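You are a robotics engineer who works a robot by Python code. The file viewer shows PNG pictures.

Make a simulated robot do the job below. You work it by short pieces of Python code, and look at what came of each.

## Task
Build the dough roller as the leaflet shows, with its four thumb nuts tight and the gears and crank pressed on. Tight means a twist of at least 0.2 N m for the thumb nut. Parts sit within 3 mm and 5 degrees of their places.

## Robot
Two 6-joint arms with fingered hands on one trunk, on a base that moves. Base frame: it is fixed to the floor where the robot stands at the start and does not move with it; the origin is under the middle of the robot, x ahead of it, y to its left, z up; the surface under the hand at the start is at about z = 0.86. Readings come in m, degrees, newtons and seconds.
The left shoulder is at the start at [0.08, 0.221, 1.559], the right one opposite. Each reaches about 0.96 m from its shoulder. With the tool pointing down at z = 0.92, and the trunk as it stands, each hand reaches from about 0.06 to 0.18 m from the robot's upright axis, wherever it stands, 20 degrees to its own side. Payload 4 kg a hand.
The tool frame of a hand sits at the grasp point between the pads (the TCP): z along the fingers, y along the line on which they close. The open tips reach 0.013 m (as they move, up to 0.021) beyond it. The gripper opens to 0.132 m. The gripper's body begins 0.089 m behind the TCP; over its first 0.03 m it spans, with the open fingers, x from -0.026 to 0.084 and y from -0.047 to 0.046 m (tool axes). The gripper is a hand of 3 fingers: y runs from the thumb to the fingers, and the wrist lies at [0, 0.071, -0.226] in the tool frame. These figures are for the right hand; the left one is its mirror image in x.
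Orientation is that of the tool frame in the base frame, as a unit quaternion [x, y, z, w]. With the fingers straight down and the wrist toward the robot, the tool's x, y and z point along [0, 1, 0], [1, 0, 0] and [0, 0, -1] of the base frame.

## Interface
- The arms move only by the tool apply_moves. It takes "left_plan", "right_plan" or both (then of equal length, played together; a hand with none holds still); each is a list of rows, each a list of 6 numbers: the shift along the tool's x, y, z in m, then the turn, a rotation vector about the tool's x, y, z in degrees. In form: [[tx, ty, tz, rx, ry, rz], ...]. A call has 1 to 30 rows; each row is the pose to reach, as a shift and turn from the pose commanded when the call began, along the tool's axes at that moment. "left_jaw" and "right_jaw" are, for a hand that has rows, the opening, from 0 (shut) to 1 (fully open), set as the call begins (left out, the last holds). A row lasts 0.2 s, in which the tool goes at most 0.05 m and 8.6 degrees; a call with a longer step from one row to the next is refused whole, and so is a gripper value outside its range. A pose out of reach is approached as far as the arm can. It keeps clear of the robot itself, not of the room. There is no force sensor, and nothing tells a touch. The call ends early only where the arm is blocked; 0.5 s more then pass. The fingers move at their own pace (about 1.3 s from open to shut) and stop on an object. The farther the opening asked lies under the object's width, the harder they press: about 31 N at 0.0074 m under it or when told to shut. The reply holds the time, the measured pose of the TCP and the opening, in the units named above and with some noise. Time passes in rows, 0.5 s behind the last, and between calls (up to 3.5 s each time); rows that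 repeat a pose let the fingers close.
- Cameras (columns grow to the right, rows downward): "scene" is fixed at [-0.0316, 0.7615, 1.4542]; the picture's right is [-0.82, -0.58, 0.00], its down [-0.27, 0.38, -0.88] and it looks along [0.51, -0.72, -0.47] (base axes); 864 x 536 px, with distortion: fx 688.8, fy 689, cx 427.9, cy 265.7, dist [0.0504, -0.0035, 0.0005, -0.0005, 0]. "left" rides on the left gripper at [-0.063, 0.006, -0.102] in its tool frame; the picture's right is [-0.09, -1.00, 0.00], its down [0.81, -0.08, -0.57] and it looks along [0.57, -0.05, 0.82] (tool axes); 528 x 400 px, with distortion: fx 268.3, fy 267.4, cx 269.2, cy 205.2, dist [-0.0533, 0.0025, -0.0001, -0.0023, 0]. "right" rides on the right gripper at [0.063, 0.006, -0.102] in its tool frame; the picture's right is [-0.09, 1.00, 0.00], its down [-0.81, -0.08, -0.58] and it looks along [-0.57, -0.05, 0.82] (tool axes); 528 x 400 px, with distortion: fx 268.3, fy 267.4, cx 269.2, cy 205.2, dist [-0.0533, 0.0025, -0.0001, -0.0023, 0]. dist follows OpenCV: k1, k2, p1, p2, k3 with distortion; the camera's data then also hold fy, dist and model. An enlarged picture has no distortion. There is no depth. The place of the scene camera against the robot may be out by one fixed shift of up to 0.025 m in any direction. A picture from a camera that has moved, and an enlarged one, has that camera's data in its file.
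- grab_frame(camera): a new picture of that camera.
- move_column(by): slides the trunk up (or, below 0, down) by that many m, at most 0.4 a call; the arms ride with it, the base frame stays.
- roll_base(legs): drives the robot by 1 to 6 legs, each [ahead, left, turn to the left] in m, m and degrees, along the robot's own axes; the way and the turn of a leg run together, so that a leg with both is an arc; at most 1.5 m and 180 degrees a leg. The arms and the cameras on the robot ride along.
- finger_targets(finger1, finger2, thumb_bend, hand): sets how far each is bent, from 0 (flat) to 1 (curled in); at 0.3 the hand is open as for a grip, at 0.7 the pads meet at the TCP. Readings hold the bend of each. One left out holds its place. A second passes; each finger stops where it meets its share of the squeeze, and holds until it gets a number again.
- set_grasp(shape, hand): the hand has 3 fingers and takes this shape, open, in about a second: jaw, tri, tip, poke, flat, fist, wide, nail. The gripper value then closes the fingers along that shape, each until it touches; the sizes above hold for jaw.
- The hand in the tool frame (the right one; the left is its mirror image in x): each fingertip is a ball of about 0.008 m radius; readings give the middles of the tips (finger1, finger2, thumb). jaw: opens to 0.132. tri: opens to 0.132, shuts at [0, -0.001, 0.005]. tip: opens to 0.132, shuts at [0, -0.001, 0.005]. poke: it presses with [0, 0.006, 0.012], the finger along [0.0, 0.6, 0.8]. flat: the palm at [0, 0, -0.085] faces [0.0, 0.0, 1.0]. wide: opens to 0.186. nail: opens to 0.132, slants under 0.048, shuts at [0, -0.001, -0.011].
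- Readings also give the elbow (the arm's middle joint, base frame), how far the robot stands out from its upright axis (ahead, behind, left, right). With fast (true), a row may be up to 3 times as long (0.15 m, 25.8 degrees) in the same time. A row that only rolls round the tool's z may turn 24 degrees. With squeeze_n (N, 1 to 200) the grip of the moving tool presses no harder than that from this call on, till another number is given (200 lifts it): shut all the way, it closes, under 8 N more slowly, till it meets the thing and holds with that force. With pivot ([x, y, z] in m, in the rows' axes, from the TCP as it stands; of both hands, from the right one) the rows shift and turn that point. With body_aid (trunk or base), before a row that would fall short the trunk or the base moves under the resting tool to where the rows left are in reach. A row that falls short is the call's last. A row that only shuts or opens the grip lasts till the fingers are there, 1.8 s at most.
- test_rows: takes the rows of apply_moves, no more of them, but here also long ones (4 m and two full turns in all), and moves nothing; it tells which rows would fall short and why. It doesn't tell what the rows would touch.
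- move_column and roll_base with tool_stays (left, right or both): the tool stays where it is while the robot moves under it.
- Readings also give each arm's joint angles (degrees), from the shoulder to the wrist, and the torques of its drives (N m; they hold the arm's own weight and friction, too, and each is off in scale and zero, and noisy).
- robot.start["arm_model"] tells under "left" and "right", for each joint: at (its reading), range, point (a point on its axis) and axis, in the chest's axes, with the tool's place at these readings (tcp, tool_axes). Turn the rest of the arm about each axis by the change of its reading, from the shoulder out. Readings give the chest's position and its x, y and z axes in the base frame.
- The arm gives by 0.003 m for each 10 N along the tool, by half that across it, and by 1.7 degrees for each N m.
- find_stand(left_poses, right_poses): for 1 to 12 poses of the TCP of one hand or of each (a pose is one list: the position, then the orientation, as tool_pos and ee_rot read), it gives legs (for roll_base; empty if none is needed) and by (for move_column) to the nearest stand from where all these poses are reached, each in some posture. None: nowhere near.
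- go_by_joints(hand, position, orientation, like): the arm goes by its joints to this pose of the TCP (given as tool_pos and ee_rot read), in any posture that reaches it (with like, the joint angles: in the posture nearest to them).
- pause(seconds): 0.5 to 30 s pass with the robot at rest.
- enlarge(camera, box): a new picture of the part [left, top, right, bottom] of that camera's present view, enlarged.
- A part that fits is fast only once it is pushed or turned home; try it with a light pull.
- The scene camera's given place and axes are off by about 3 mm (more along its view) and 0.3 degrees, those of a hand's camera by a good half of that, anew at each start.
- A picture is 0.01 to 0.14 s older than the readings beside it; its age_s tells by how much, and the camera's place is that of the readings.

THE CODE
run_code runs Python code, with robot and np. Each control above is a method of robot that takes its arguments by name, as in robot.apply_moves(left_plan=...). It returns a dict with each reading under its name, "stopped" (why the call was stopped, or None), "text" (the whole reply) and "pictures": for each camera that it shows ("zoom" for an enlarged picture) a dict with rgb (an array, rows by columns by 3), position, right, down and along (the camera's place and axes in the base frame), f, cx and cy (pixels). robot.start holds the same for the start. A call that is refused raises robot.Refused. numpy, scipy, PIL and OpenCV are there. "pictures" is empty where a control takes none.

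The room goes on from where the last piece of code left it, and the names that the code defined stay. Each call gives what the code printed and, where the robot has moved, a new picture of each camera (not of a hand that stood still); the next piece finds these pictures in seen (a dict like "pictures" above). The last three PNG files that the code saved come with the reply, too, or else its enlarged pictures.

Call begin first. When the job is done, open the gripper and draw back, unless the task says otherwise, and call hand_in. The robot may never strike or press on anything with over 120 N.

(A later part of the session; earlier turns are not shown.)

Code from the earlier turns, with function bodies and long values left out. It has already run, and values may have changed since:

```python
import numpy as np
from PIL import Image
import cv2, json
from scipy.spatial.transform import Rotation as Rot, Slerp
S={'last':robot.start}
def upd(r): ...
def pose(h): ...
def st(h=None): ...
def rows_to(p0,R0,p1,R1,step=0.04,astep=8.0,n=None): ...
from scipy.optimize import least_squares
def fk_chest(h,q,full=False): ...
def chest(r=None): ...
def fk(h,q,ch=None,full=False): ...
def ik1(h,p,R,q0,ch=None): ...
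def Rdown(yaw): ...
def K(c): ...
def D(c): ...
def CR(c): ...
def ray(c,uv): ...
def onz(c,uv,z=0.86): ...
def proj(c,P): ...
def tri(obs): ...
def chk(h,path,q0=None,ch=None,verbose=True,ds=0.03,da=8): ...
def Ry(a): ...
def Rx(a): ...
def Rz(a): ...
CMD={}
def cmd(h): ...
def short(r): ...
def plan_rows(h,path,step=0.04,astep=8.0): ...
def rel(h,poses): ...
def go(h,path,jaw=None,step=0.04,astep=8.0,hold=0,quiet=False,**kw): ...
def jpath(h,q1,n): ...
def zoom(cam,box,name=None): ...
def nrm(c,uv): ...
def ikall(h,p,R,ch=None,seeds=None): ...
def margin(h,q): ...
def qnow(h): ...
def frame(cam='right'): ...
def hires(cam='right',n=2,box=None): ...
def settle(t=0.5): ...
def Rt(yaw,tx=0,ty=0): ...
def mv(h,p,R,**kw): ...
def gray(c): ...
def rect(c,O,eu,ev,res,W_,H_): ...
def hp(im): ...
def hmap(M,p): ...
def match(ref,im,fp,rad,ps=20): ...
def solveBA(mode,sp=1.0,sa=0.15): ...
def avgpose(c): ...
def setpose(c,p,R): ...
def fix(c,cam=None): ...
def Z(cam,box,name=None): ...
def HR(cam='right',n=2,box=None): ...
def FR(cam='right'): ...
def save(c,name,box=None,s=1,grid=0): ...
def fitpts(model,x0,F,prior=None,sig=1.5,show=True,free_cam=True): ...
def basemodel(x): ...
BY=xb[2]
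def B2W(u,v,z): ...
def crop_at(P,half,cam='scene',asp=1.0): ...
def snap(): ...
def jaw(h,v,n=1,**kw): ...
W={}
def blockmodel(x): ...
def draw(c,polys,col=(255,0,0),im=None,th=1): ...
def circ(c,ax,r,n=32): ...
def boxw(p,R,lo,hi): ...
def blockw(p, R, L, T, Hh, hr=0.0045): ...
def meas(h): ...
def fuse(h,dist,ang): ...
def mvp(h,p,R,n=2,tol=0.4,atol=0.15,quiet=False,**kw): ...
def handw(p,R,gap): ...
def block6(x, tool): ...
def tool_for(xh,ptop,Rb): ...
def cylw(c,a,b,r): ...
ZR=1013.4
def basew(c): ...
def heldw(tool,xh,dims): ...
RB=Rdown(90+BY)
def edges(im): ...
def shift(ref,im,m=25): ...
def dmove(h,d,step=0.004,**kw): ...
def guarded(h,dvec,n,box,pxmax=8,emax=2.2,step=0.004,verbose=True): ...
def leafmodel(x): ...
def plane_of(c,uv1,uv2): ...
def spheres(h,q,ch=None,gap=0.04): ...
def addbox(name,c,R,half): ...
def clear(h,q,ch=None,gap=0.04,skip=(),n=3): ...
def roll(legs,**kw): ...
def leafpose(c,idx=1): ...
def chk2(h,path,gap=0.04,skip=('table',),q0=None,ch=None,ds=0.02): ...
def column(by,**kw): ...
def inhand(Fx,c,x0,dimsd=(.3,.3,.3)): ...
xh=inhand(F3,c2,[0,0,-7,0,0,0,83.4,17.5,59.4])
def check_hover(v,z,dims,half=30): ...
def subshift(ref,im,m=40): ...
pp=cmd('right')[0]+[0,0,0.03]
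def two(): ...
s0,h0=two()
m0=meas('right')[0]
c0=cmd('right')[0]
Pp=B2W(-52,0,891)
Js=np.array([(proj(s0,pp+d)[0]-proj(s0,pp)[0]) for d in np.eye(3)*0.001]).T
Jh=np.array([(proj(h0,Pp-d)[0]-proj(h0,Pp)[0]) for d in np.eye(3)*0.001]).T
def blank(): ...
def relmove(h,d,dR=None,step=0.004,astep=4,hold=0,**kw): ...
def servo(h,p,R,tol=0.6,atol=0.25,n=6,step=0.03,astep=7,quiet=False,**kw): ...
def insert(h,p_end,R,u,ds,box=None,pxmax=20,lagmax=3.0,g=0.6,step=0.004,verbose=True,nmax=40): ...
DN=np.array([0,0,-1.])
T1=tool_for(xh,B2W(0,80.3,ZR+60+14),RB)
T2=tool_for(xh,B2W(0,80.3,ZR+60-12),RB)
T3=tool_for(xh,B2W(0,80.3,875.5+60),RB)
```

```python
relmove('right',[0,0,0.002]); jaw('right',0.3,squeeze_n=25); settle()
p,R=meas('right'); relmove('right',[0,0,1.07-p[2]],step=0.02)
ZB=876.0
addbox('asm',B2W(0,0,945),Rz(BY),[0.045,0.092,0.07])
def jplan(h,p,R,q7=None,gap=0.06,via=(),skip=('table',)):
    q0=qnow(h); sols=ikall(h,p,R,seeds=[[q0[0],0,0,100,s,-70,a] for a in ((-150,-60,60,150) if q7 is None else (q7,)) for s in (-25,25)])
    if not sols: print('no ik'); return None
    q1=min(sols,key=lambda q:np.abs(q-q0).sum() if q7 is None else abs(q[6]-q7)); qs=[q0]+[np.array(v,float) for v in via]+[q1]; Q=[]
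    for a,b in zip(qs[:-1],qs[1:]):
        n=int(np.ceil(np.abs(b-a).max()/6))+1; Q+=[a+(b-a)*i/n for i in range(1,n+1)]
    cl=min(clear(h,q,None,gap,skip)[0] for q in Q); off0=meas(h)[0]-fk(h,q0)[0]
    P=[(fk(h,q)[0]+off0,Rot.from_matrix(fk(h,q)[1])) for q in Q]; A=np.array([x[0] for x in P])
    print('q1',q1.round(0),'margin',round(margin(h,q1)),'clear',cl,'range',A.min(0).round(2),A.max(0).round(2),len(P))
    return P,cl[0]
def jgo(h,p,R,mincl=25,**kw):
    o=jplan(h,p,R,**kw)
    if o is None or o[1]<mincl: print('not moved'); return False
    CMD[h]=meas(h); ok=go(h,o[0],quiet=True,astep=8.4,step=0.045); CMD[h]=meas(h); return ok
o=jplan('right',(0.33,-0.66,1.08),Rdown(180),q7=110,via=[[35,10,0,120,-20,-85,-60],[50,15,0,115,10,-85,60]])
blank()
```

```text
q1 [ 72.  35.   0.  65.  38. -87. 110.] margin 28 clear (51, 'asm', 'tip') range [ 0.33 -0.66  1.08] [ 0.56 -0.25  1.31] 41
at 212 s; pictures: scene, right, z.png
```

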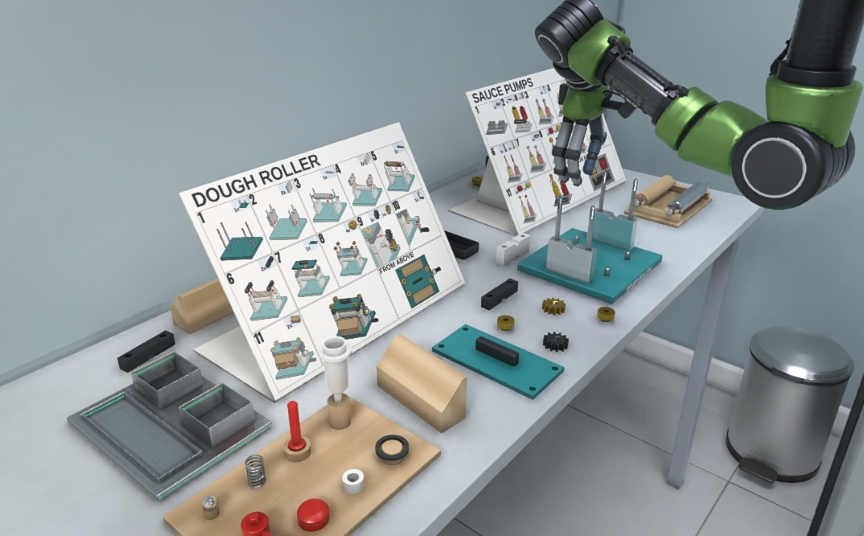

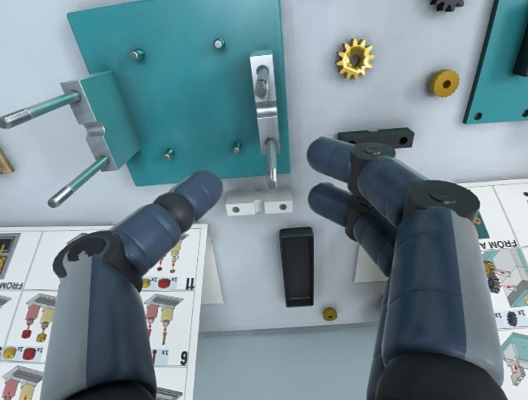

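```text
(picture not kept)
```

```python
jgo('right',(0.33,-0.66,1.08),Rdown(180),q7=110,via=[[35,10,0,120,-20,-85,-60],[50,15,0,115,10,-85,60]])
column(-0.06)
e,cl,_=chk2('right',[((0.31,-0.70,1.02),Rdown(178))])
servo('right',(0.31,-0.70,1.02),Rdown(178),n=1,jaw=0.7)
W['e']=HR('right',2,(130,0,430,230)); W['es']=crop_at([0.34,-0.68,0.89],30)
save(W['e'],'a.png'); save(W['es'],'b.png')
```

```text
q1 [ 72.  35.   0.  65.  38. -87. 110.] margin 28 clear (51, 'asm', 'tip') range [ 0.33 -0.66  1.08] [ 0.56 -0.25  1.31] 41
column None [] [0.0037, 0.1198, 1.5092] [-0.761, 0.079]
   [ 0.31 -0.7   1.02] q [ 75.  41.   0.  55.  38. -84. 107.] err 0.0 margin 29 clear (185, 'leaf2', 'fing')
right at [ 0.3102 -0.6995  1.0184] off [ 0.2  0.5 -1.6] 0.53 n 1 gap 0.0927 q [75.4, 40.5, 0.0, 55.1, 38.4, -83.6, 106.0]
at 226 s; pictures: scene, right, left, a.png, b.png
```

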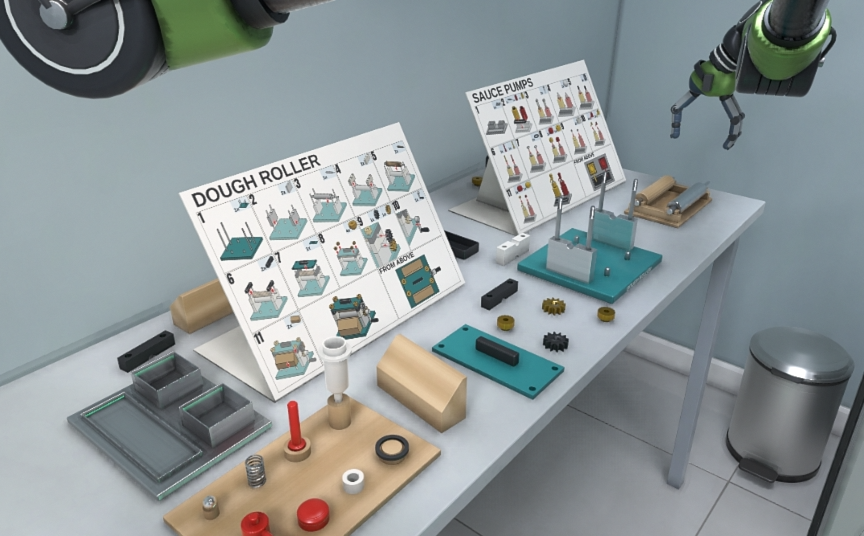

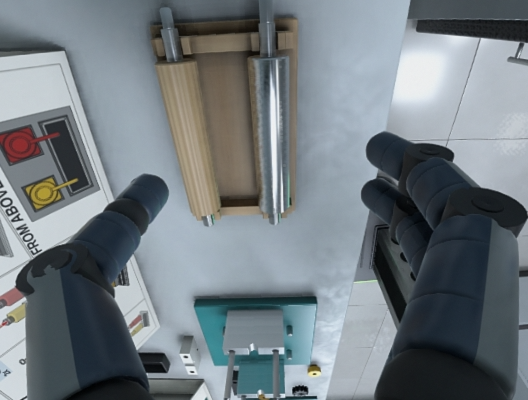

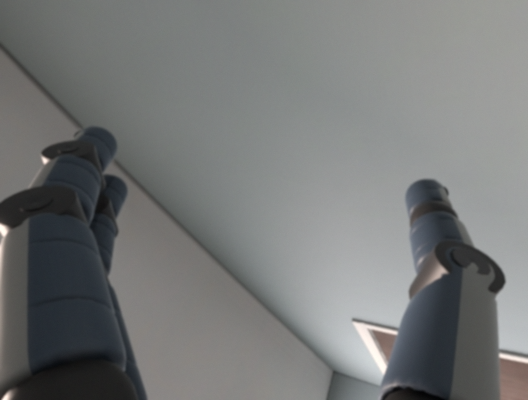

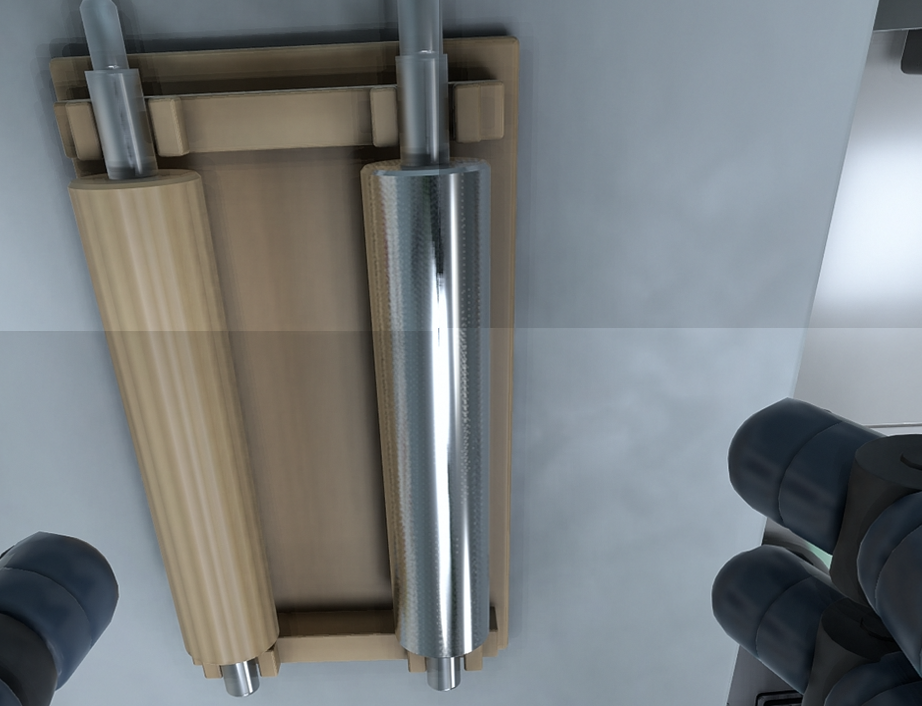

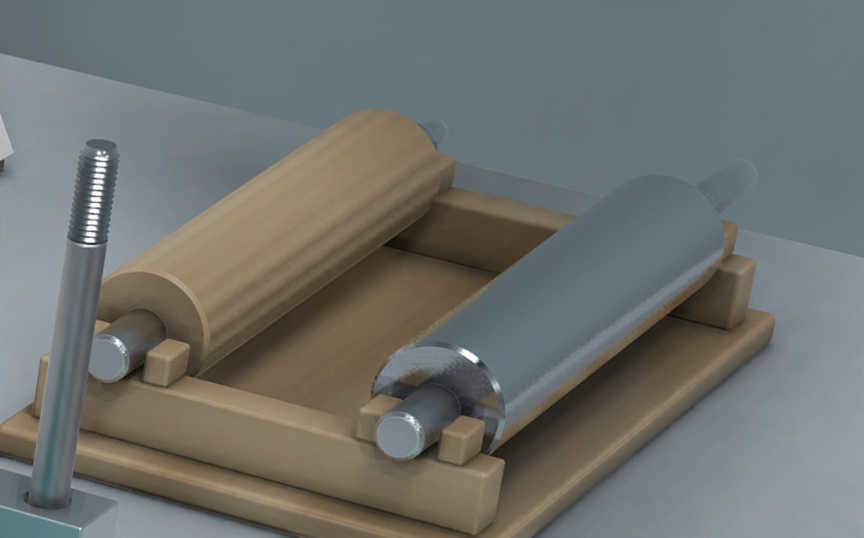

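```python
def dpoly(uv,polys):
    best=1e9
    for P in polys:
        if len(P)==1: d=np.linalg.norm(P[0]-uv)
        else:
            a=P[:-1]; v=P[1:]-a; t=np.clip(((uv-a)*v).sum(1)/((v*v).sum(1)+1e-12),0,1); d=np.linalg.norm(a+v*t[:,None]-uv,axis=1).min()
        best=min(best,d)
    return best
def fitcurves(model,x0,obs,prior,sig=1.5,free_cam=True,show=True):
    cams=[]
    for o in obs:
        if not any(o[0] is d for d in cams): cams.append(o[0])
    n=len(x0); x0=np.array(x0,float); prior=np.array(prior,float)
    def f(x):
        r=[];pr=[]
        for i,c in enumerate(cams):
            d=x[n+3*i:n+3*i+3]*free_cam; cc=dict(c); cc['position']=c['position']+d/1000; Mo=model(x[:n],cc); cache={}
            for o in obs:
                if o[0] is not c: continue
                k=o[1]
                if k not in cache: cache[k]=[proj(cc,P) for P in Mo[k]]
                for uv in o[2:]:
                    if len(cache[k][0])==1: r+=list((cache[k][0][0]-uv)/sig)
                    else: r.append(dpoly(np.array(uv,float),cache[k])/sig)
            pr+=list(x[n+3*i:n+3*i+3]/(0.8 if c.get('cam')=='scene' else 0.45))
        f.m=len(r)
        return np.r_[r,pr,(x[:n]-x0)/prior]
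    s=least_squares(f,np.r_[x0,np.zeros(3*len(cams))],x_scale=np.r_[np.minimum(prior,1),np.ones(3*len(cams))],diff_step=None,max_nfev=60)
    sd=np.sqrt(np.diag(np.linalg.pinv(s.jac.T@s.jac)))[:n]
    if show: print('fit',s.x[:n].round(2),'\n sd',sd.round(2),'rms px',(np.sqrt(np.mean(s.fun[:f.m]**2))*sig).round(2),'max',(np.abs(s.fun[:f.m]).max()*sig).round(1),s.x[n:].reshape(-1,3).round(1).tolist())
    return s.x[:n]
def rollergeo(p,ax,d,c):
    Lb,rb,rs,Ls,La,Lt,r2=np.array(d)/1000; A=lambda s:p+ax*s
    b=cylw(c,A(-Lb/2+.001),A(Lb/2-.001),rb); s1=cylw(c,A(Lb/2),A(Lb/2+Ls),rs); s2=cylw(c,A(-Lb/2-La),A(-Lb/2),rs); s3=cylw(c,A(-Lb/2-Lt),A(-Lb/2-La),r2)
    return dict(body=b[:2],rimL=[b[2]],rimS=[b[3]],sh=s1[:2]+s2[:2],endS=[s1[3]],step=[s2[2]],thin=s3[:2],endL=[s3[2]],cS=[A(Lb/2+Ls)[None]],cL=[A(-Lb/2-Lt)[None]],footL=[s2[3]],footS=[s1[2]])
def rollermodel(x,c):
    return rollergeo(x[:3]/1000,Rz(x[3]).apply([0,np.cos(np.radians(x[4])),np.sin(np.radians(x[4]))]),x[5:],c)
a,b,e,s=W['a'],W['b'],W['e'],W['es']
obs=[(a,'body',(110,222),(460,285),(100,304),(450,366)),(a,'rimS',(465,325)),(a,'rimL',(82,262)),(a,'sh',(490,317),(490,349)),(a,'endS',(518,335)),(a,'thin',(15,237),(15,264)),
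(b,'body',(330,314),(690,175),(350,391),(705,268)),(b,'rimS',(707,215)),(b,'rimL',(322,345)),(b,'endS',(772,198)),(b,'endL',(216,399)),
(e,'body',(361,180),(491,175),(394,630),(490,630)),(e,'rimS',(442,657)),(e,'rimL',(427,175)),(e,'sh',(397,70),(448,70),(427,675),(461,675)),(e,'step',(422,54)),(e,'thin',(398,20),(441,20)),(e,'endS',(445,691)),(e,'footL',(425,167)),
(s,'cS',(399,437)),(s,'body',(500,268),(600,203),(600,372),(700,282)),(s,'rimS',(440,343),(504,405))]
xr1=fitcurves(rollermodel,[308,-680,888,-4,0,136,16,6,22,24,52,5],obs,[30,30,10,10,.3,10,5,3,10,10,15,3])
obs=[(a,'body',(120,403),(430,453)),(a,'rimS',(440,490)),(a,'rimL',(101,440)),(a,'endS',(486,496)),(a,'endL',(29,426)),(a,'sh',(465,481),(465,508)),
(e,'body',(70,195),(202,185),(182,640),(277,635)),(e,'rimS',(228,664)),(e,'rimL',(135,185)),(e,'sh',(88,80),(140,80),(222,675),(258,675)),(e,'step',(112,70)),(e,'thin',(82,25),(122,25)),(e,'endS',(242,696)),(e,'footL',(131,179)),
(s,'cS',(108,357)),(s,'body',(200,218),(300,149),(260,331),(380,245)),(s,'rimS',(145,268),(209,330))]
xr2=fitcurves(rollermodel,[375,-685,888,-4,0,136,16,6,22,24,38,5],obs,[30,30,10,10,.3,10,5,3,10,10,15,3])
fl=lambda M:[P for v in M.values() for P in v if len(P)>1]
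Image.fromarray(draw(e,fl(rollermodel(xr1,e))+fl(rollermodel(xr2,e)))[:,:540]).save('a.png')
```

```text
fit [ 309.47 -671.09  888.66   -4.64   -0.15  140.6    15.71    5.95   21.11   21.87   56.85    4.83] 
 sd [0.3  0.32 0.64 0.08 0.18 0.48 0.11 0.18 0.41 0.37 0.88 0.2 ] rms px 1.87 max 5.5 [[0.1, -0.3, -0.0], [0.2, 0.4, 0.0], [-0.1, -0.2, 0.2], [-0.5, 0.0, -0.6]]
fit [ 379.06 -677.87  893.82   -5.25   -1.15  143.49   15.03    5.69   23.8    19.93   29.12    4.19] 
 sd [0.41 0.4  0.69 0.12 0.21 0.57 0.13 0.18 0.54 0.37 0.81 0.23] rms px 3.55 max 12.3 [[0.8, 1.3, -0.9], [-0.9, -1.1, 0.4], [0.4, -0.5, 1.6]]
at 226 s; pictures: a.png
```

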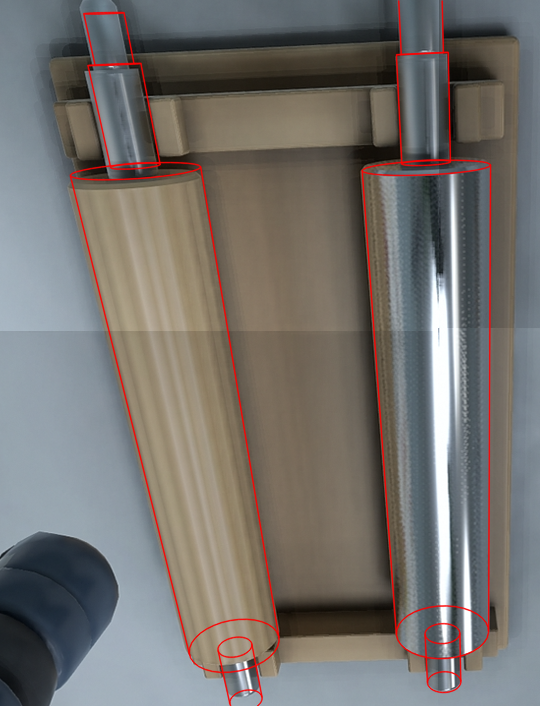

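```python
ax=Rz(xr1[3]).apply([0,1,0]); G=(xr1[:3]/1000-ax*0.005+[0,0,0.0032],Rdown(180+xr1[3]))
e_,cl,_=chk2('right',[(G[0]+[0,0,0.04],G[1]),G],gap=0.046)
servo('right',G[0]+[0,0,0.04],G[1],jaw=0.35)
insert('right',*G,DN,0.01,verbose=False,lagmax=5); print(meas('right')[0]-G[0])
print(jaw('right',0,squeeze_n=30)); settle(); print(S['last']['right_fingertips'],S['last']['right_joint torques'])
c1=HR('right',2,(180,0,360,330))
relmove('right',[0,0,0.03],step=0.005); settle(1); print(S['last']['right_finger_gap'],S['last']['right_fingertips'],S['last']['right_joint torques'])
c2=HR('right',2,(180,0,360,330)); s1=crop_at(G[0]+[0,0,0.03],30)
Image.fromarray(np.hstack([c1['rgb'],c2['rgb']])).save('a.png'); save(s1,'b.png'); print(c2['rgb'].shape)
```

```text
[ 0.309 -0.676  0.932] q [ 74.  37.   0.  47.  39. -72. 102.] err 0.0 margin 32 clear (150, 'leaf2', 'fing')
   [ 0.309 -0.676  0.892] q [ 74.  41.   0.  33.  42. -64.  95.] err 0.0 margin 31 clear (135, 'leaf2', 'fing')
right at [ 0.308  -0.6752  0.932 ] off [-1.   0.8  0.1] 0.28 n 6 gap 0.0461 q [75.0, 36.7, 0.0, 47.4, 39.6, -72.7, 101.7]
[ 0.0012  0.0007 -0.0001]
0.0272
[[0.0119, 0.0212, 0.0047], [-0.012, 0.0211, 0.0054], [0.0001, -0.021, 0.0037]] [1.08, 22.51, -1.21, 8.42, 0.57, 0.12, -0.18]
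0.027 [[0.0119, 0.0212, 0.0047], [-0.012, 0.0211, 0.0054], [0.0001, -0.021, 0.0037]] [1.45, 21.53, -1.47, 8.51, 0.75, 0.19, -0.25]
(736, 401, 3)
at 242 s; pictures: scene, right, a.png, b.png
```

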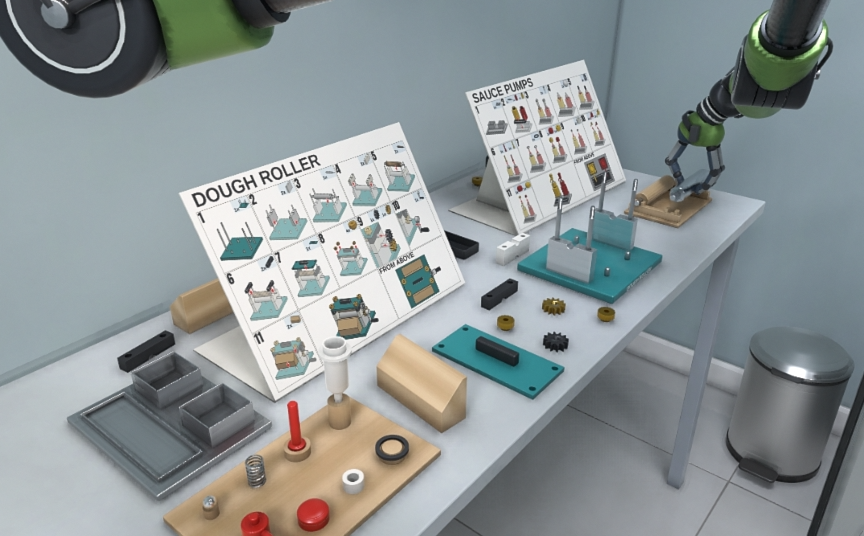

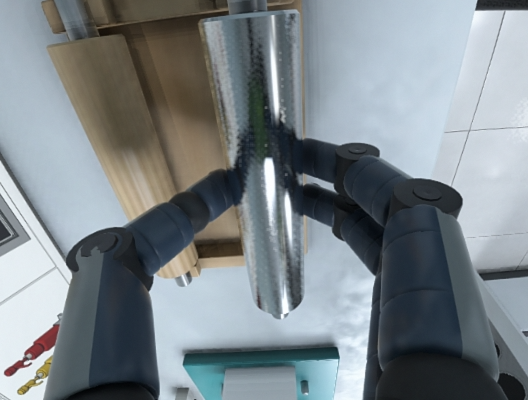

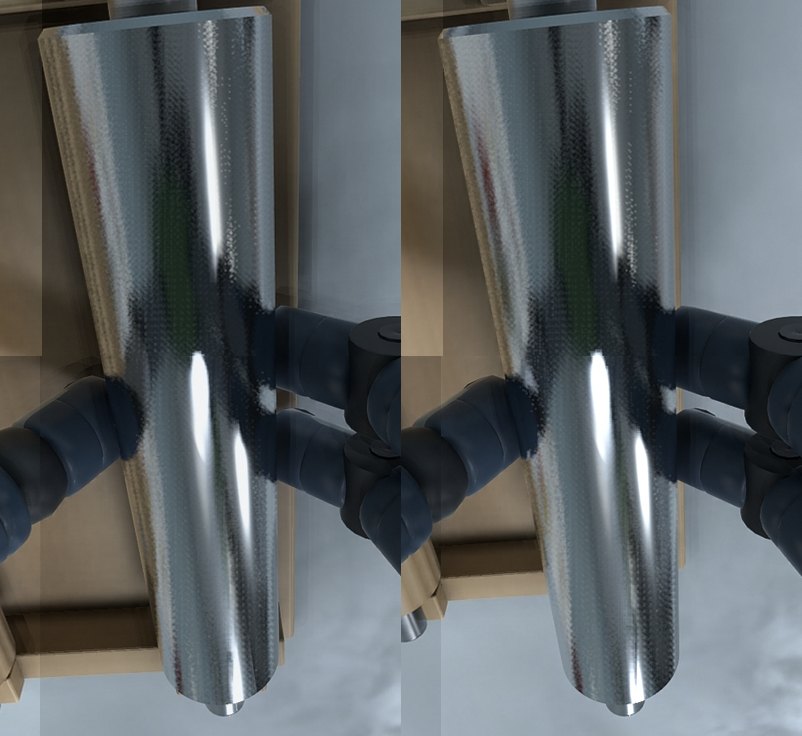

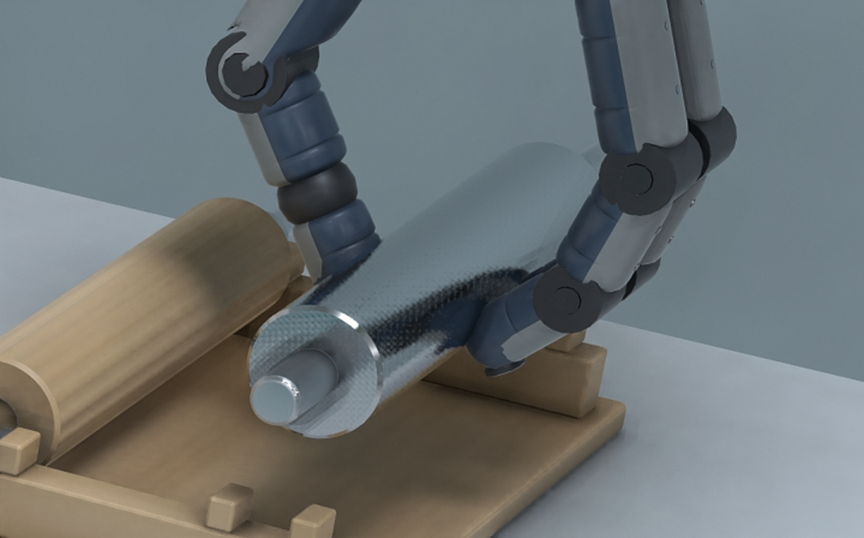

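```python
def rollerhand(x,c,tool,d):
    p,R=tool; ax=R.apply(Rot.from_euler('zy',[x[3],x[4]],degrees=True).apply([-1,0,0])); return rollergeo(p+R.apply(x[:3]/1000),ax,d,c)
dS=[140.3,15.8,6,21.1,22,57,4.9]
obs=[(c2,'body',(39,50),(270,30),(161,660),(278,660)),(c2,'rimL',(158,26),(80,36),(230,19)),(c2,'rimS',(222,702)),(c2,'endS',(225,716)),(s1,'cS',(274,401)),(s1,'rimS',(318,305),(383,360),(330,438)),(s1,'body',(400,222),(480,163))]
xq=fitcurves(lambda x,c:rollerhand(x,c,c2['tool'],dS),[-5,0,3.2,0,0],obs,[3,3,3,3,3])
xq2=fitcurves(lambda x,c:rollerhand(x,c,c2['tool'],dS),[-5,0,3.2,0,0],obs[:4],[3,3,1,3,1],free_cam=False)
def tool_for_roller(x,p):
    Rr=Rot.from_euler('zy',[x[3],x[4]],degrees=True); R=Rdown(180+BY)*Rr.inv(); return p-R.apply(np.array(x[:3])/1000),R
xq=(xq+xq2)/2
T1=tool_for_roller(xq,B2W(0,0,1045))
path=[((0.31,-0.66,1.05),G[1]),T1]
e_,cl,_=chk2('right',path+[(T1[0]-[0,0,0.11],T1[1])],gap=0.03,skip=('table','asm'))
if e_<1:
    CMD['right']=meas('right'); go('right',path,step=0.025); servo('right',*T1)
    c=HR('right',2,(160,0,380,330)); im=draw(c,basew(c),(0,255,0)); Image.fromarray(draw(c,fl(rollerhand(xq,c,c['tool'],dS)),im=im)).save('a.png')
```

```text
fit [-4.43  1.81  0.26  0.31  1.24] 
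 sd [0.44 0.42 0.49 0.16 0.22] rms px 2.09 max 6.1 [[-0.2, -0.1, 0.1], [0.8, 0.3, -0.5]]
fit [-4.55  1.45  1.28  0.37  0.53] 
 sd [0.09 0.22 0.38 0.18 0.27] rms px 2.48 max 6.3 [[0.0, 0.0, 0.0]]
   [ 0.31 -0.66  1.05] q [ 74.  33.   0.  73.  37. -90. 116.] err 0.0 margin 25 clear (163, 'leaf2', 'fing')
   [ 0.374 -0.319  1.046] q [ 44.  -6.   0. 127.  25. -88. 147.] err 0.0 margin 20 clear (203, 'leaf2', 'fing')
   [ 0.374 -0.319  0.936] q [ 44. -11.   0. 112.  26. -71. 139.] err 0.0 margin 23 clear (148, 'leaf2', 'fing')
right at [ 0.3731 -0.3192  1.044 ] err mm [-1.3 -0.1 -1.7] deg [-0.6  0.1  0.1] gap 0.0266 q [44.8, -7.0, 0.0, 127.0, 24.9, -87.8, 146.2]
right at [ 0.3743 -0.3196  1.0455] off [-0.1 -0.5 -0.2] 0.25 n 6 gap 0.0266 q [45.1, -6.4, 0.0, 126.7, 25.5, -88.5, 146.5]
at 250 s; pictures: scene, right, a.png
```

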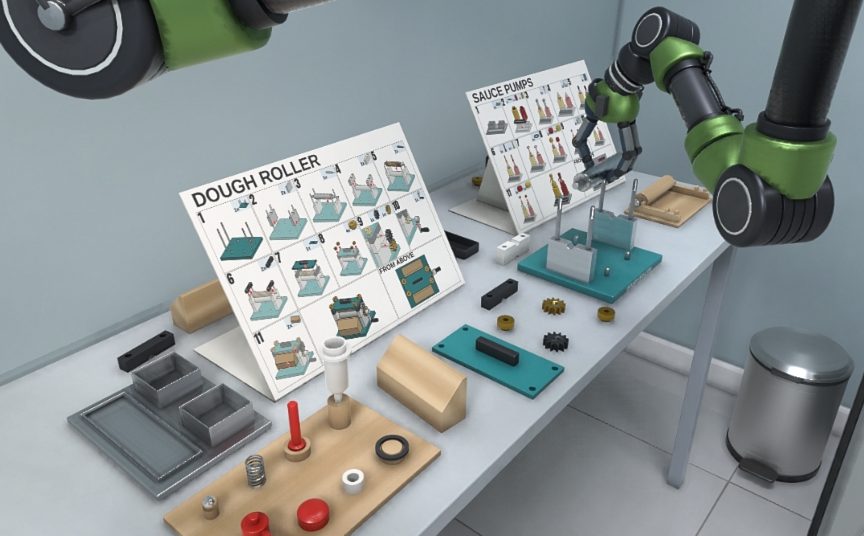

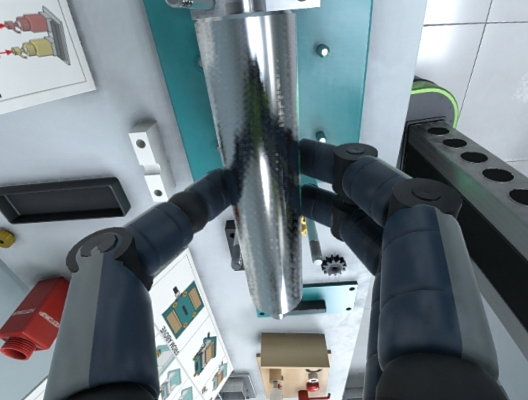

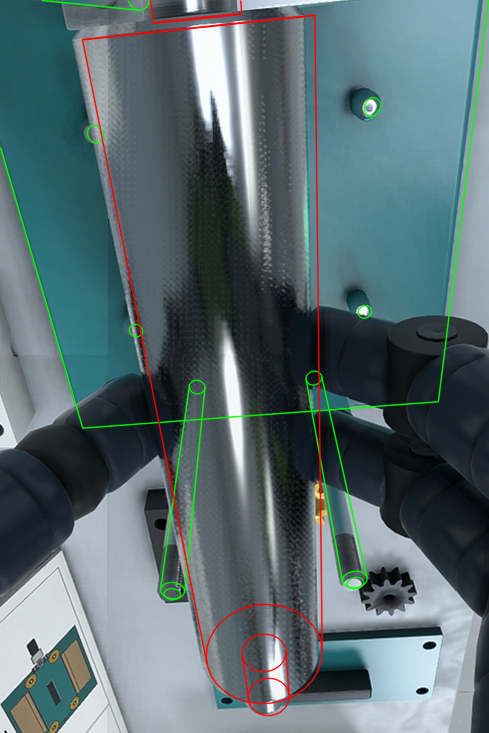

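```python
xq[1]=0.45
T2=tool_for_roller(xq,B2W(0,0,957))
insert('right',*T2,DN,0.011,verbose=False,lagmax=5,step=0.006); print((meas('right')[0]-T2[0])*1000)
def sidesw(z=936,Hh=60): return sum([blockw(B2W(0,v,z),Rz(BY),0.084,0.018,Hh/1000) for v in (-80,80)],[])
c=Z('right',[150,0,350,70]); c_=Z('right',[190,230,370,366]); s=crop_at(B2W(0,0,950),40)
Image.fromarray(np.vstack([c['rgb'],draw(c,sidesw()),draw(c_,sidesw())])).save('a.png'); save(s,'b.png')
```

```text
[-0.2862 -0.34   -0.4757]
at 256 s; pictures: scene, right, a.png, b.png
```

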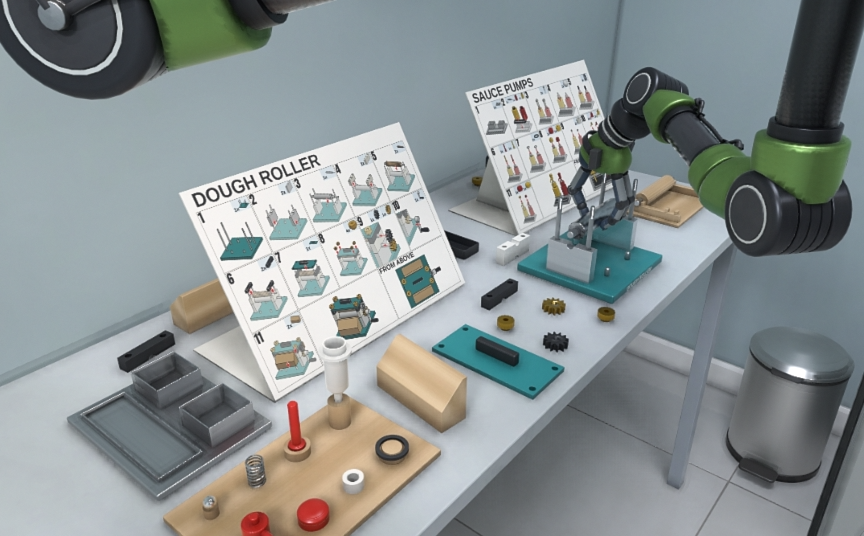

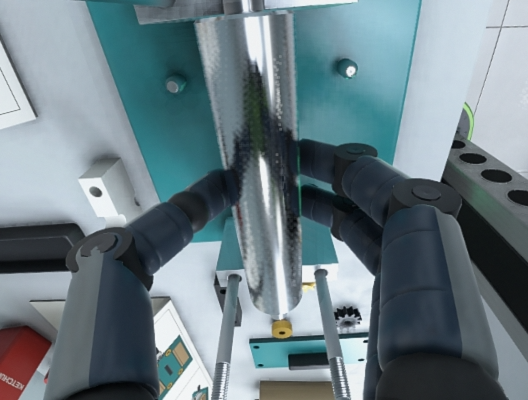

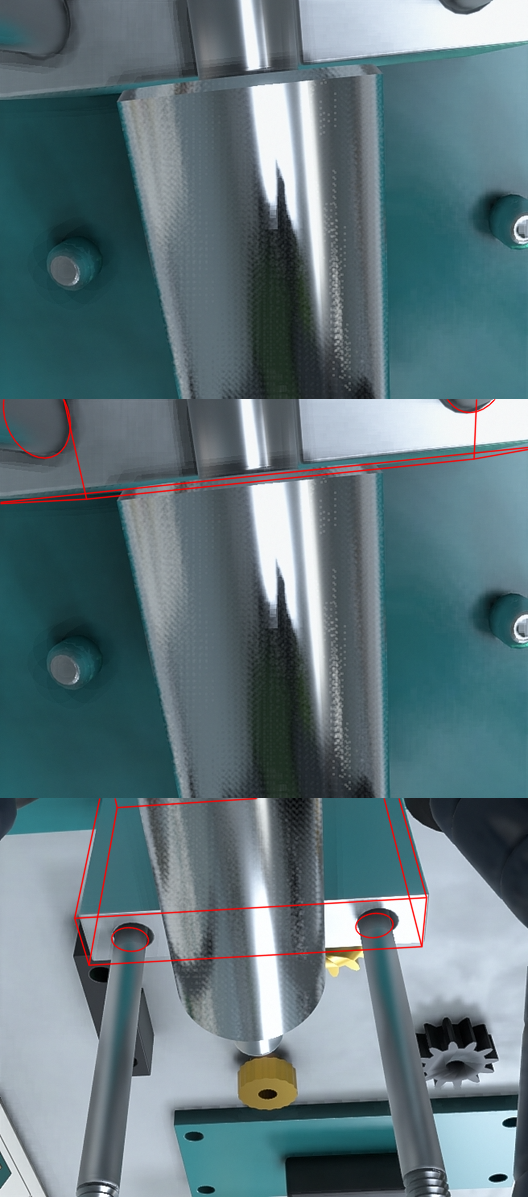

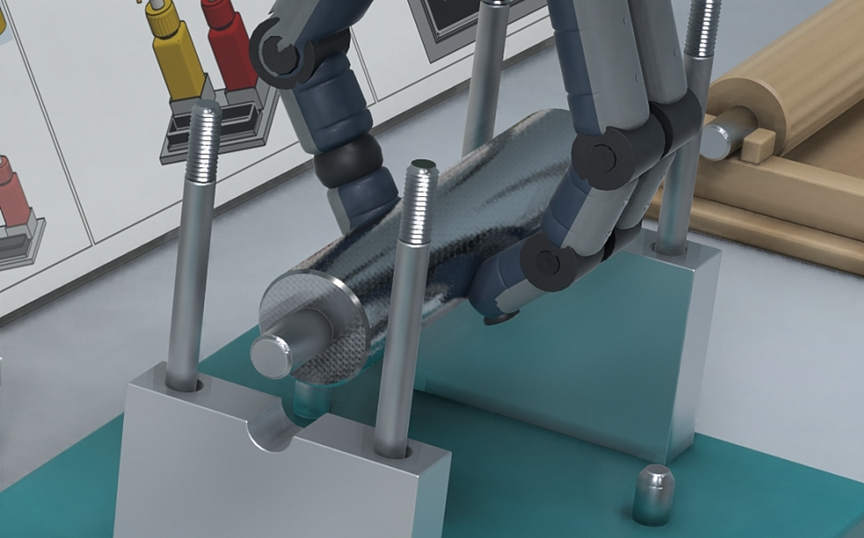

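```python
T3=tool_for_roller(xq,B2W(0,0,936))
ok=insert('right',*T3,DN,0.004,[230,270,330,340],pxmax=14,lagmax=3.5)
s=crop_at(B2W(0,0,940),40); save(s,'b.png',(50,100,800,538))
```

```text
rem 17.8 lat [-0.6 -0.9  0. ] lag 1.2 slip (0, 11, 0.67) [5.76, 9.56]
  rem 13.9 lat [-0.5  0.1  0. ] lag 1.3 slip (3, 24, 0.58) [5.87, 8.47]
  guard stop
at 258 s; pictures: scene, right, b.png
```

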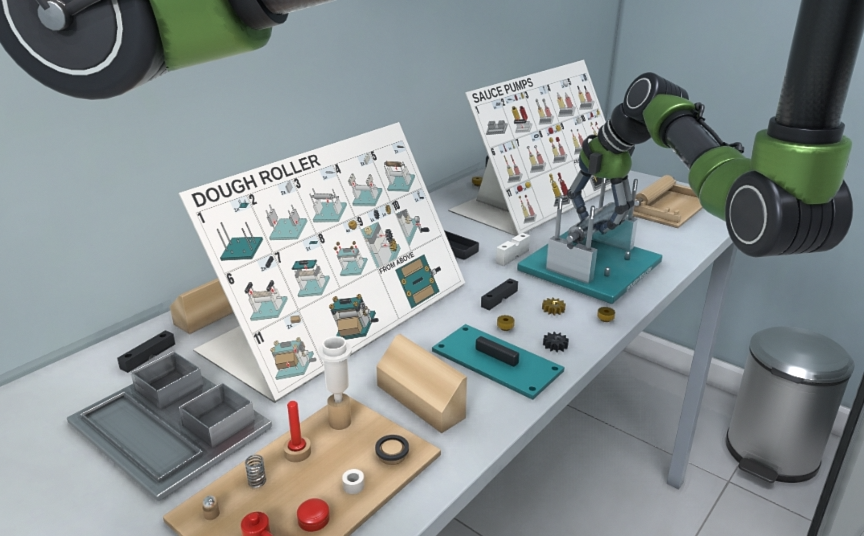

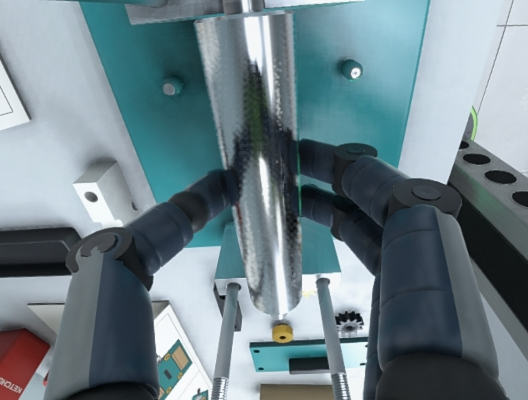

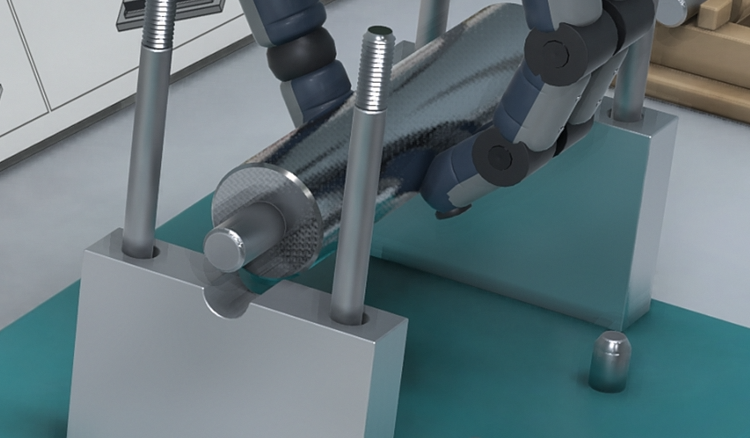

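```python
ok=insert('right',*T3,DN,0.004,None,lagmax=3.0)
rem=(meas('right')[0]-T3[0])[2]
if rem<0.002:
    jaw('right',0.4); settle(); p,R=meas('right'); relmove('right',[0,0,1.06-p[2]],step=0.02)
s=crop_at(B2W(0,0,940),40); save(s,'b.png',(50,100,800,538))
```

```text
rem 9.4 lat [0.7 0.2 0. ] lag -0.5 slip (0, 0) [5.96, 9.37]
  rem 4.5 lat [ 0.4 -0.2  0. ] lag -1.4 slip (0, 0) [6.96, 9.3]
  rem 1.6 lat [-0.6 -0.5  0. ] lag -0.3 slip (0, 0) [5.35, 8.89]
  rem -0.0 lat [-0.1  0.6  0. ] lag -0.0 slip (0, 0) [5.6, 7.96]
at 264 s; pictures: scene, right, b.png
```

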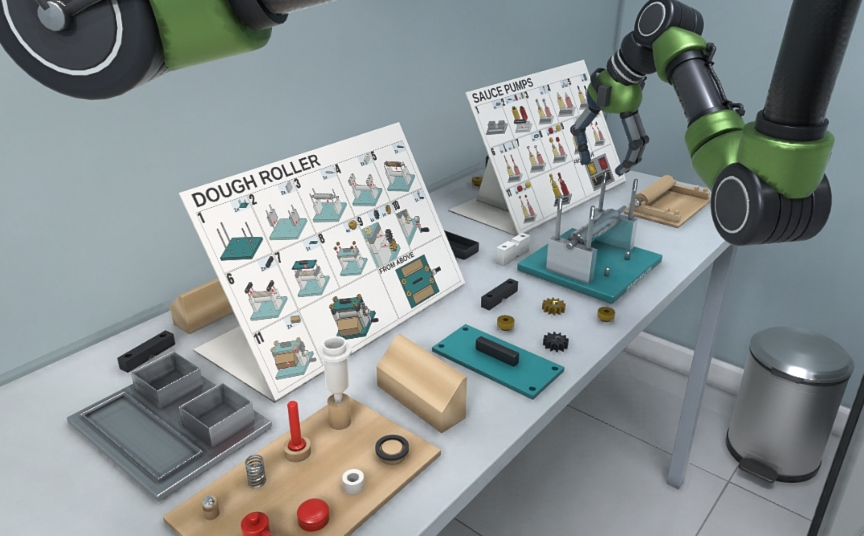

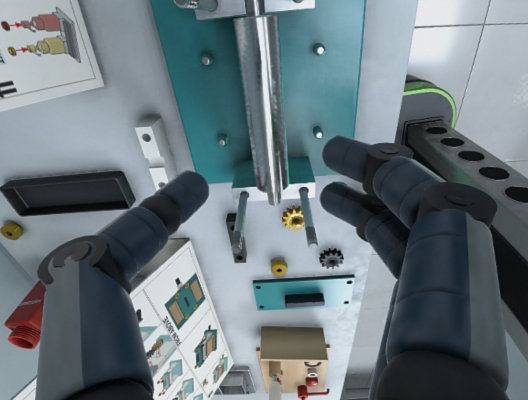

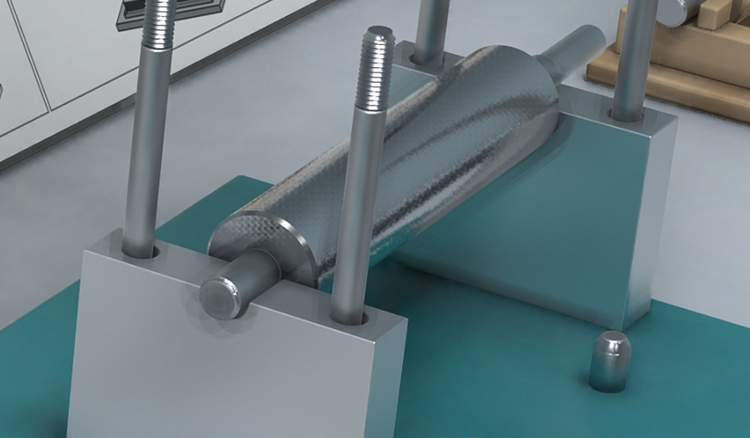

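```python
addbox('asm',B2W(0,0,945),Rz(BY),[0.042,0.09,0.069])
G=(np.array([0.5082,-0.2692,0.8935-0.007]),Rdown(174.1))
path=[((0.508,-0.269,1.06),G[1]),(G[0]+[0,0,0.045],G[1])]
e_,cl,_=chk2('right',path+[G],gap=0.036)
if e_<1 and cl>5:
    CMD['right']=meas('right'); go('right',path,jaw=0.27,step=0.03); servo('right',*path[-1],n=3)
    c=Z('right',[170,40,370,200]); Image.fromarray(draw(c,blockw(np.array([0.5082,-0.2692,0.8935]),Rz(84.1),0.084,0.018,0.034))).save('a.png')
```

```text
[ 0.508 -0.269  1.06 ] q [ 24.   7.   0. 114.  12. -83. 164.] err 0.0 margin 8 clear (34, 'asm', 'tip')
   [ 0.508 -0.269  0.932] q [ 24.   2.   0.  98.  13. -62. 159.] err 0.0 margin 8 clear (29, 'asm', 'fing')
   [ 0.508 -0.269  0.886] q [ 24.   2.   0.  90.  14. -55. 157.] err 0.0 margin 13 clear (29, 'asm', 'fing')
right at [ 0.5091 -0.2686  0.9286] err mm [ 0.9  0.6 -2.9] deg [0.1 0.1 0.3] gap 0.0352 q [24.6, 1.5, 0.0, 98.2, 13.8, -61.9, 158.8]
right at [ 0.5087 -0.2694  0.9315] off [ 0.5 -0.2 -0. ] 0.18 n 1 gap 0.0352 q [24.8, 1.4, 0.0, 98.7, 13.5, -62.2, 159.3]
at 268 s; pictures: scene, right, a.png
```

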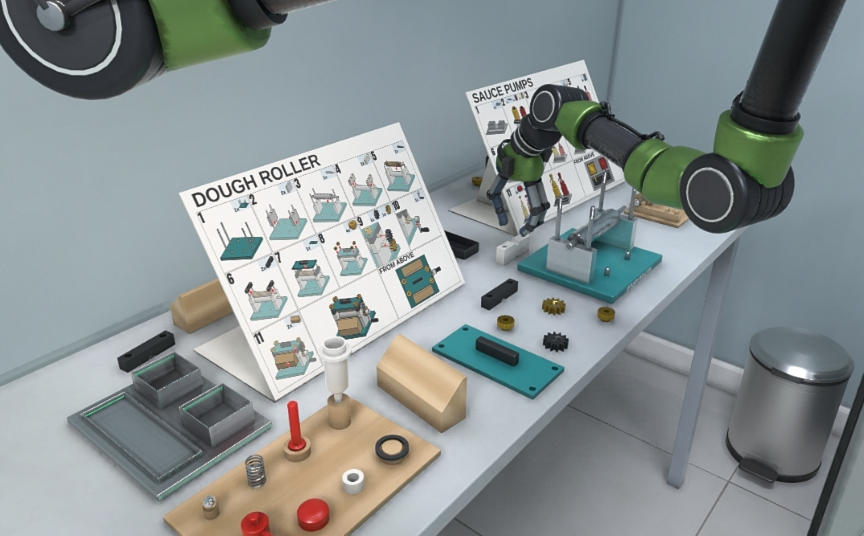

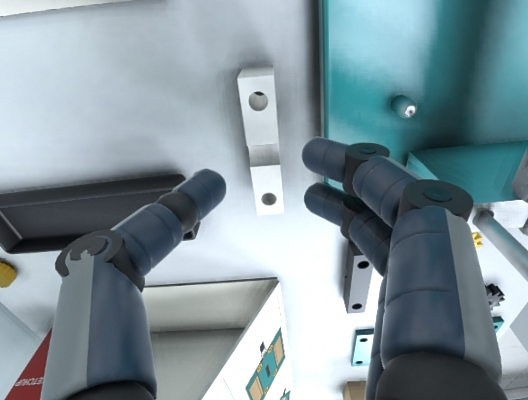

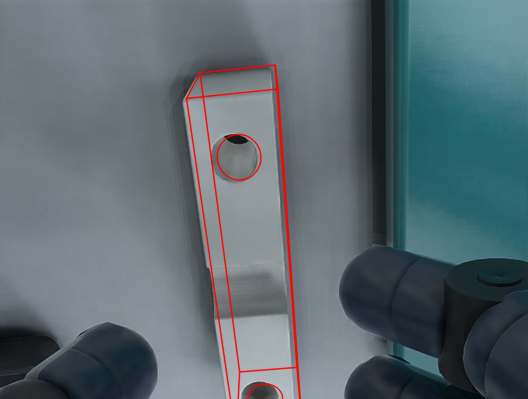

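```python
G=(G[0]+[0.0005,0,0],G[1])
insert('right',*G,DN,0.012,verbose=False,lagmax=5,step=0.006)
print(jaw('right',0,squeeze_n=15)); settle(); print(S['last']['right_fingertips'])
relmove('right',[0,0,0.02],step=0.005); relmove('right',[0,0,0.15],step=0.025)
print(S['last']['right_finger_gap'])
column(0.06)
Tsp=tool_for([0,0,-7,0,0,0],B2W(0,80,ZR+34+18),RB)
o=jplan('right',Tsp[0]+[0,0,0.02],Tsp[1],q7=-112,via=[[30,10,0,122,10,-85,70],[25,5,0,125,-20,-90,-50]],gap=0.02)
if o and o[1]>40:
    CMD['right']=meas('right'); go('right',o[0],quiet=True,astep=8.4); servo('right',*Tsp)
    c2=HR('right',2,(170,0,370,300)); s1=crop_at(B2W(0,80,1035),30); save(c2,'a.png',(100,100,350,700)); save(s1,'b.png')
```

```text
0.0148
[[0.0125, 0.0143, 0.0052], [-0.0119, 0.0147, 0.0053], [-0.0006, -0.0164, 0.0033]]
0.0147
column None [] [0.0036, 0.1227, 1.5687] [-0.821, 0.019]
q1 [  12.   -8.    0.  123.  -41. -105. -112.] margin 10 clear (51, 'asm', 'tip') range [ 0.38 -0.42  1.08] [ 0.59 -0.23  1.3 ] 50
right at [ 0.3793 -0.2341  1.0581] off [-0.4  0.6 -0.3] 0.17 n 6 gap 0.0154 q [12.5, -9.2, 0.0, 121.1, -40.4, -101.9, -109.8]
at 292 s; pictures: scene, right, left, a.png, b.png
```

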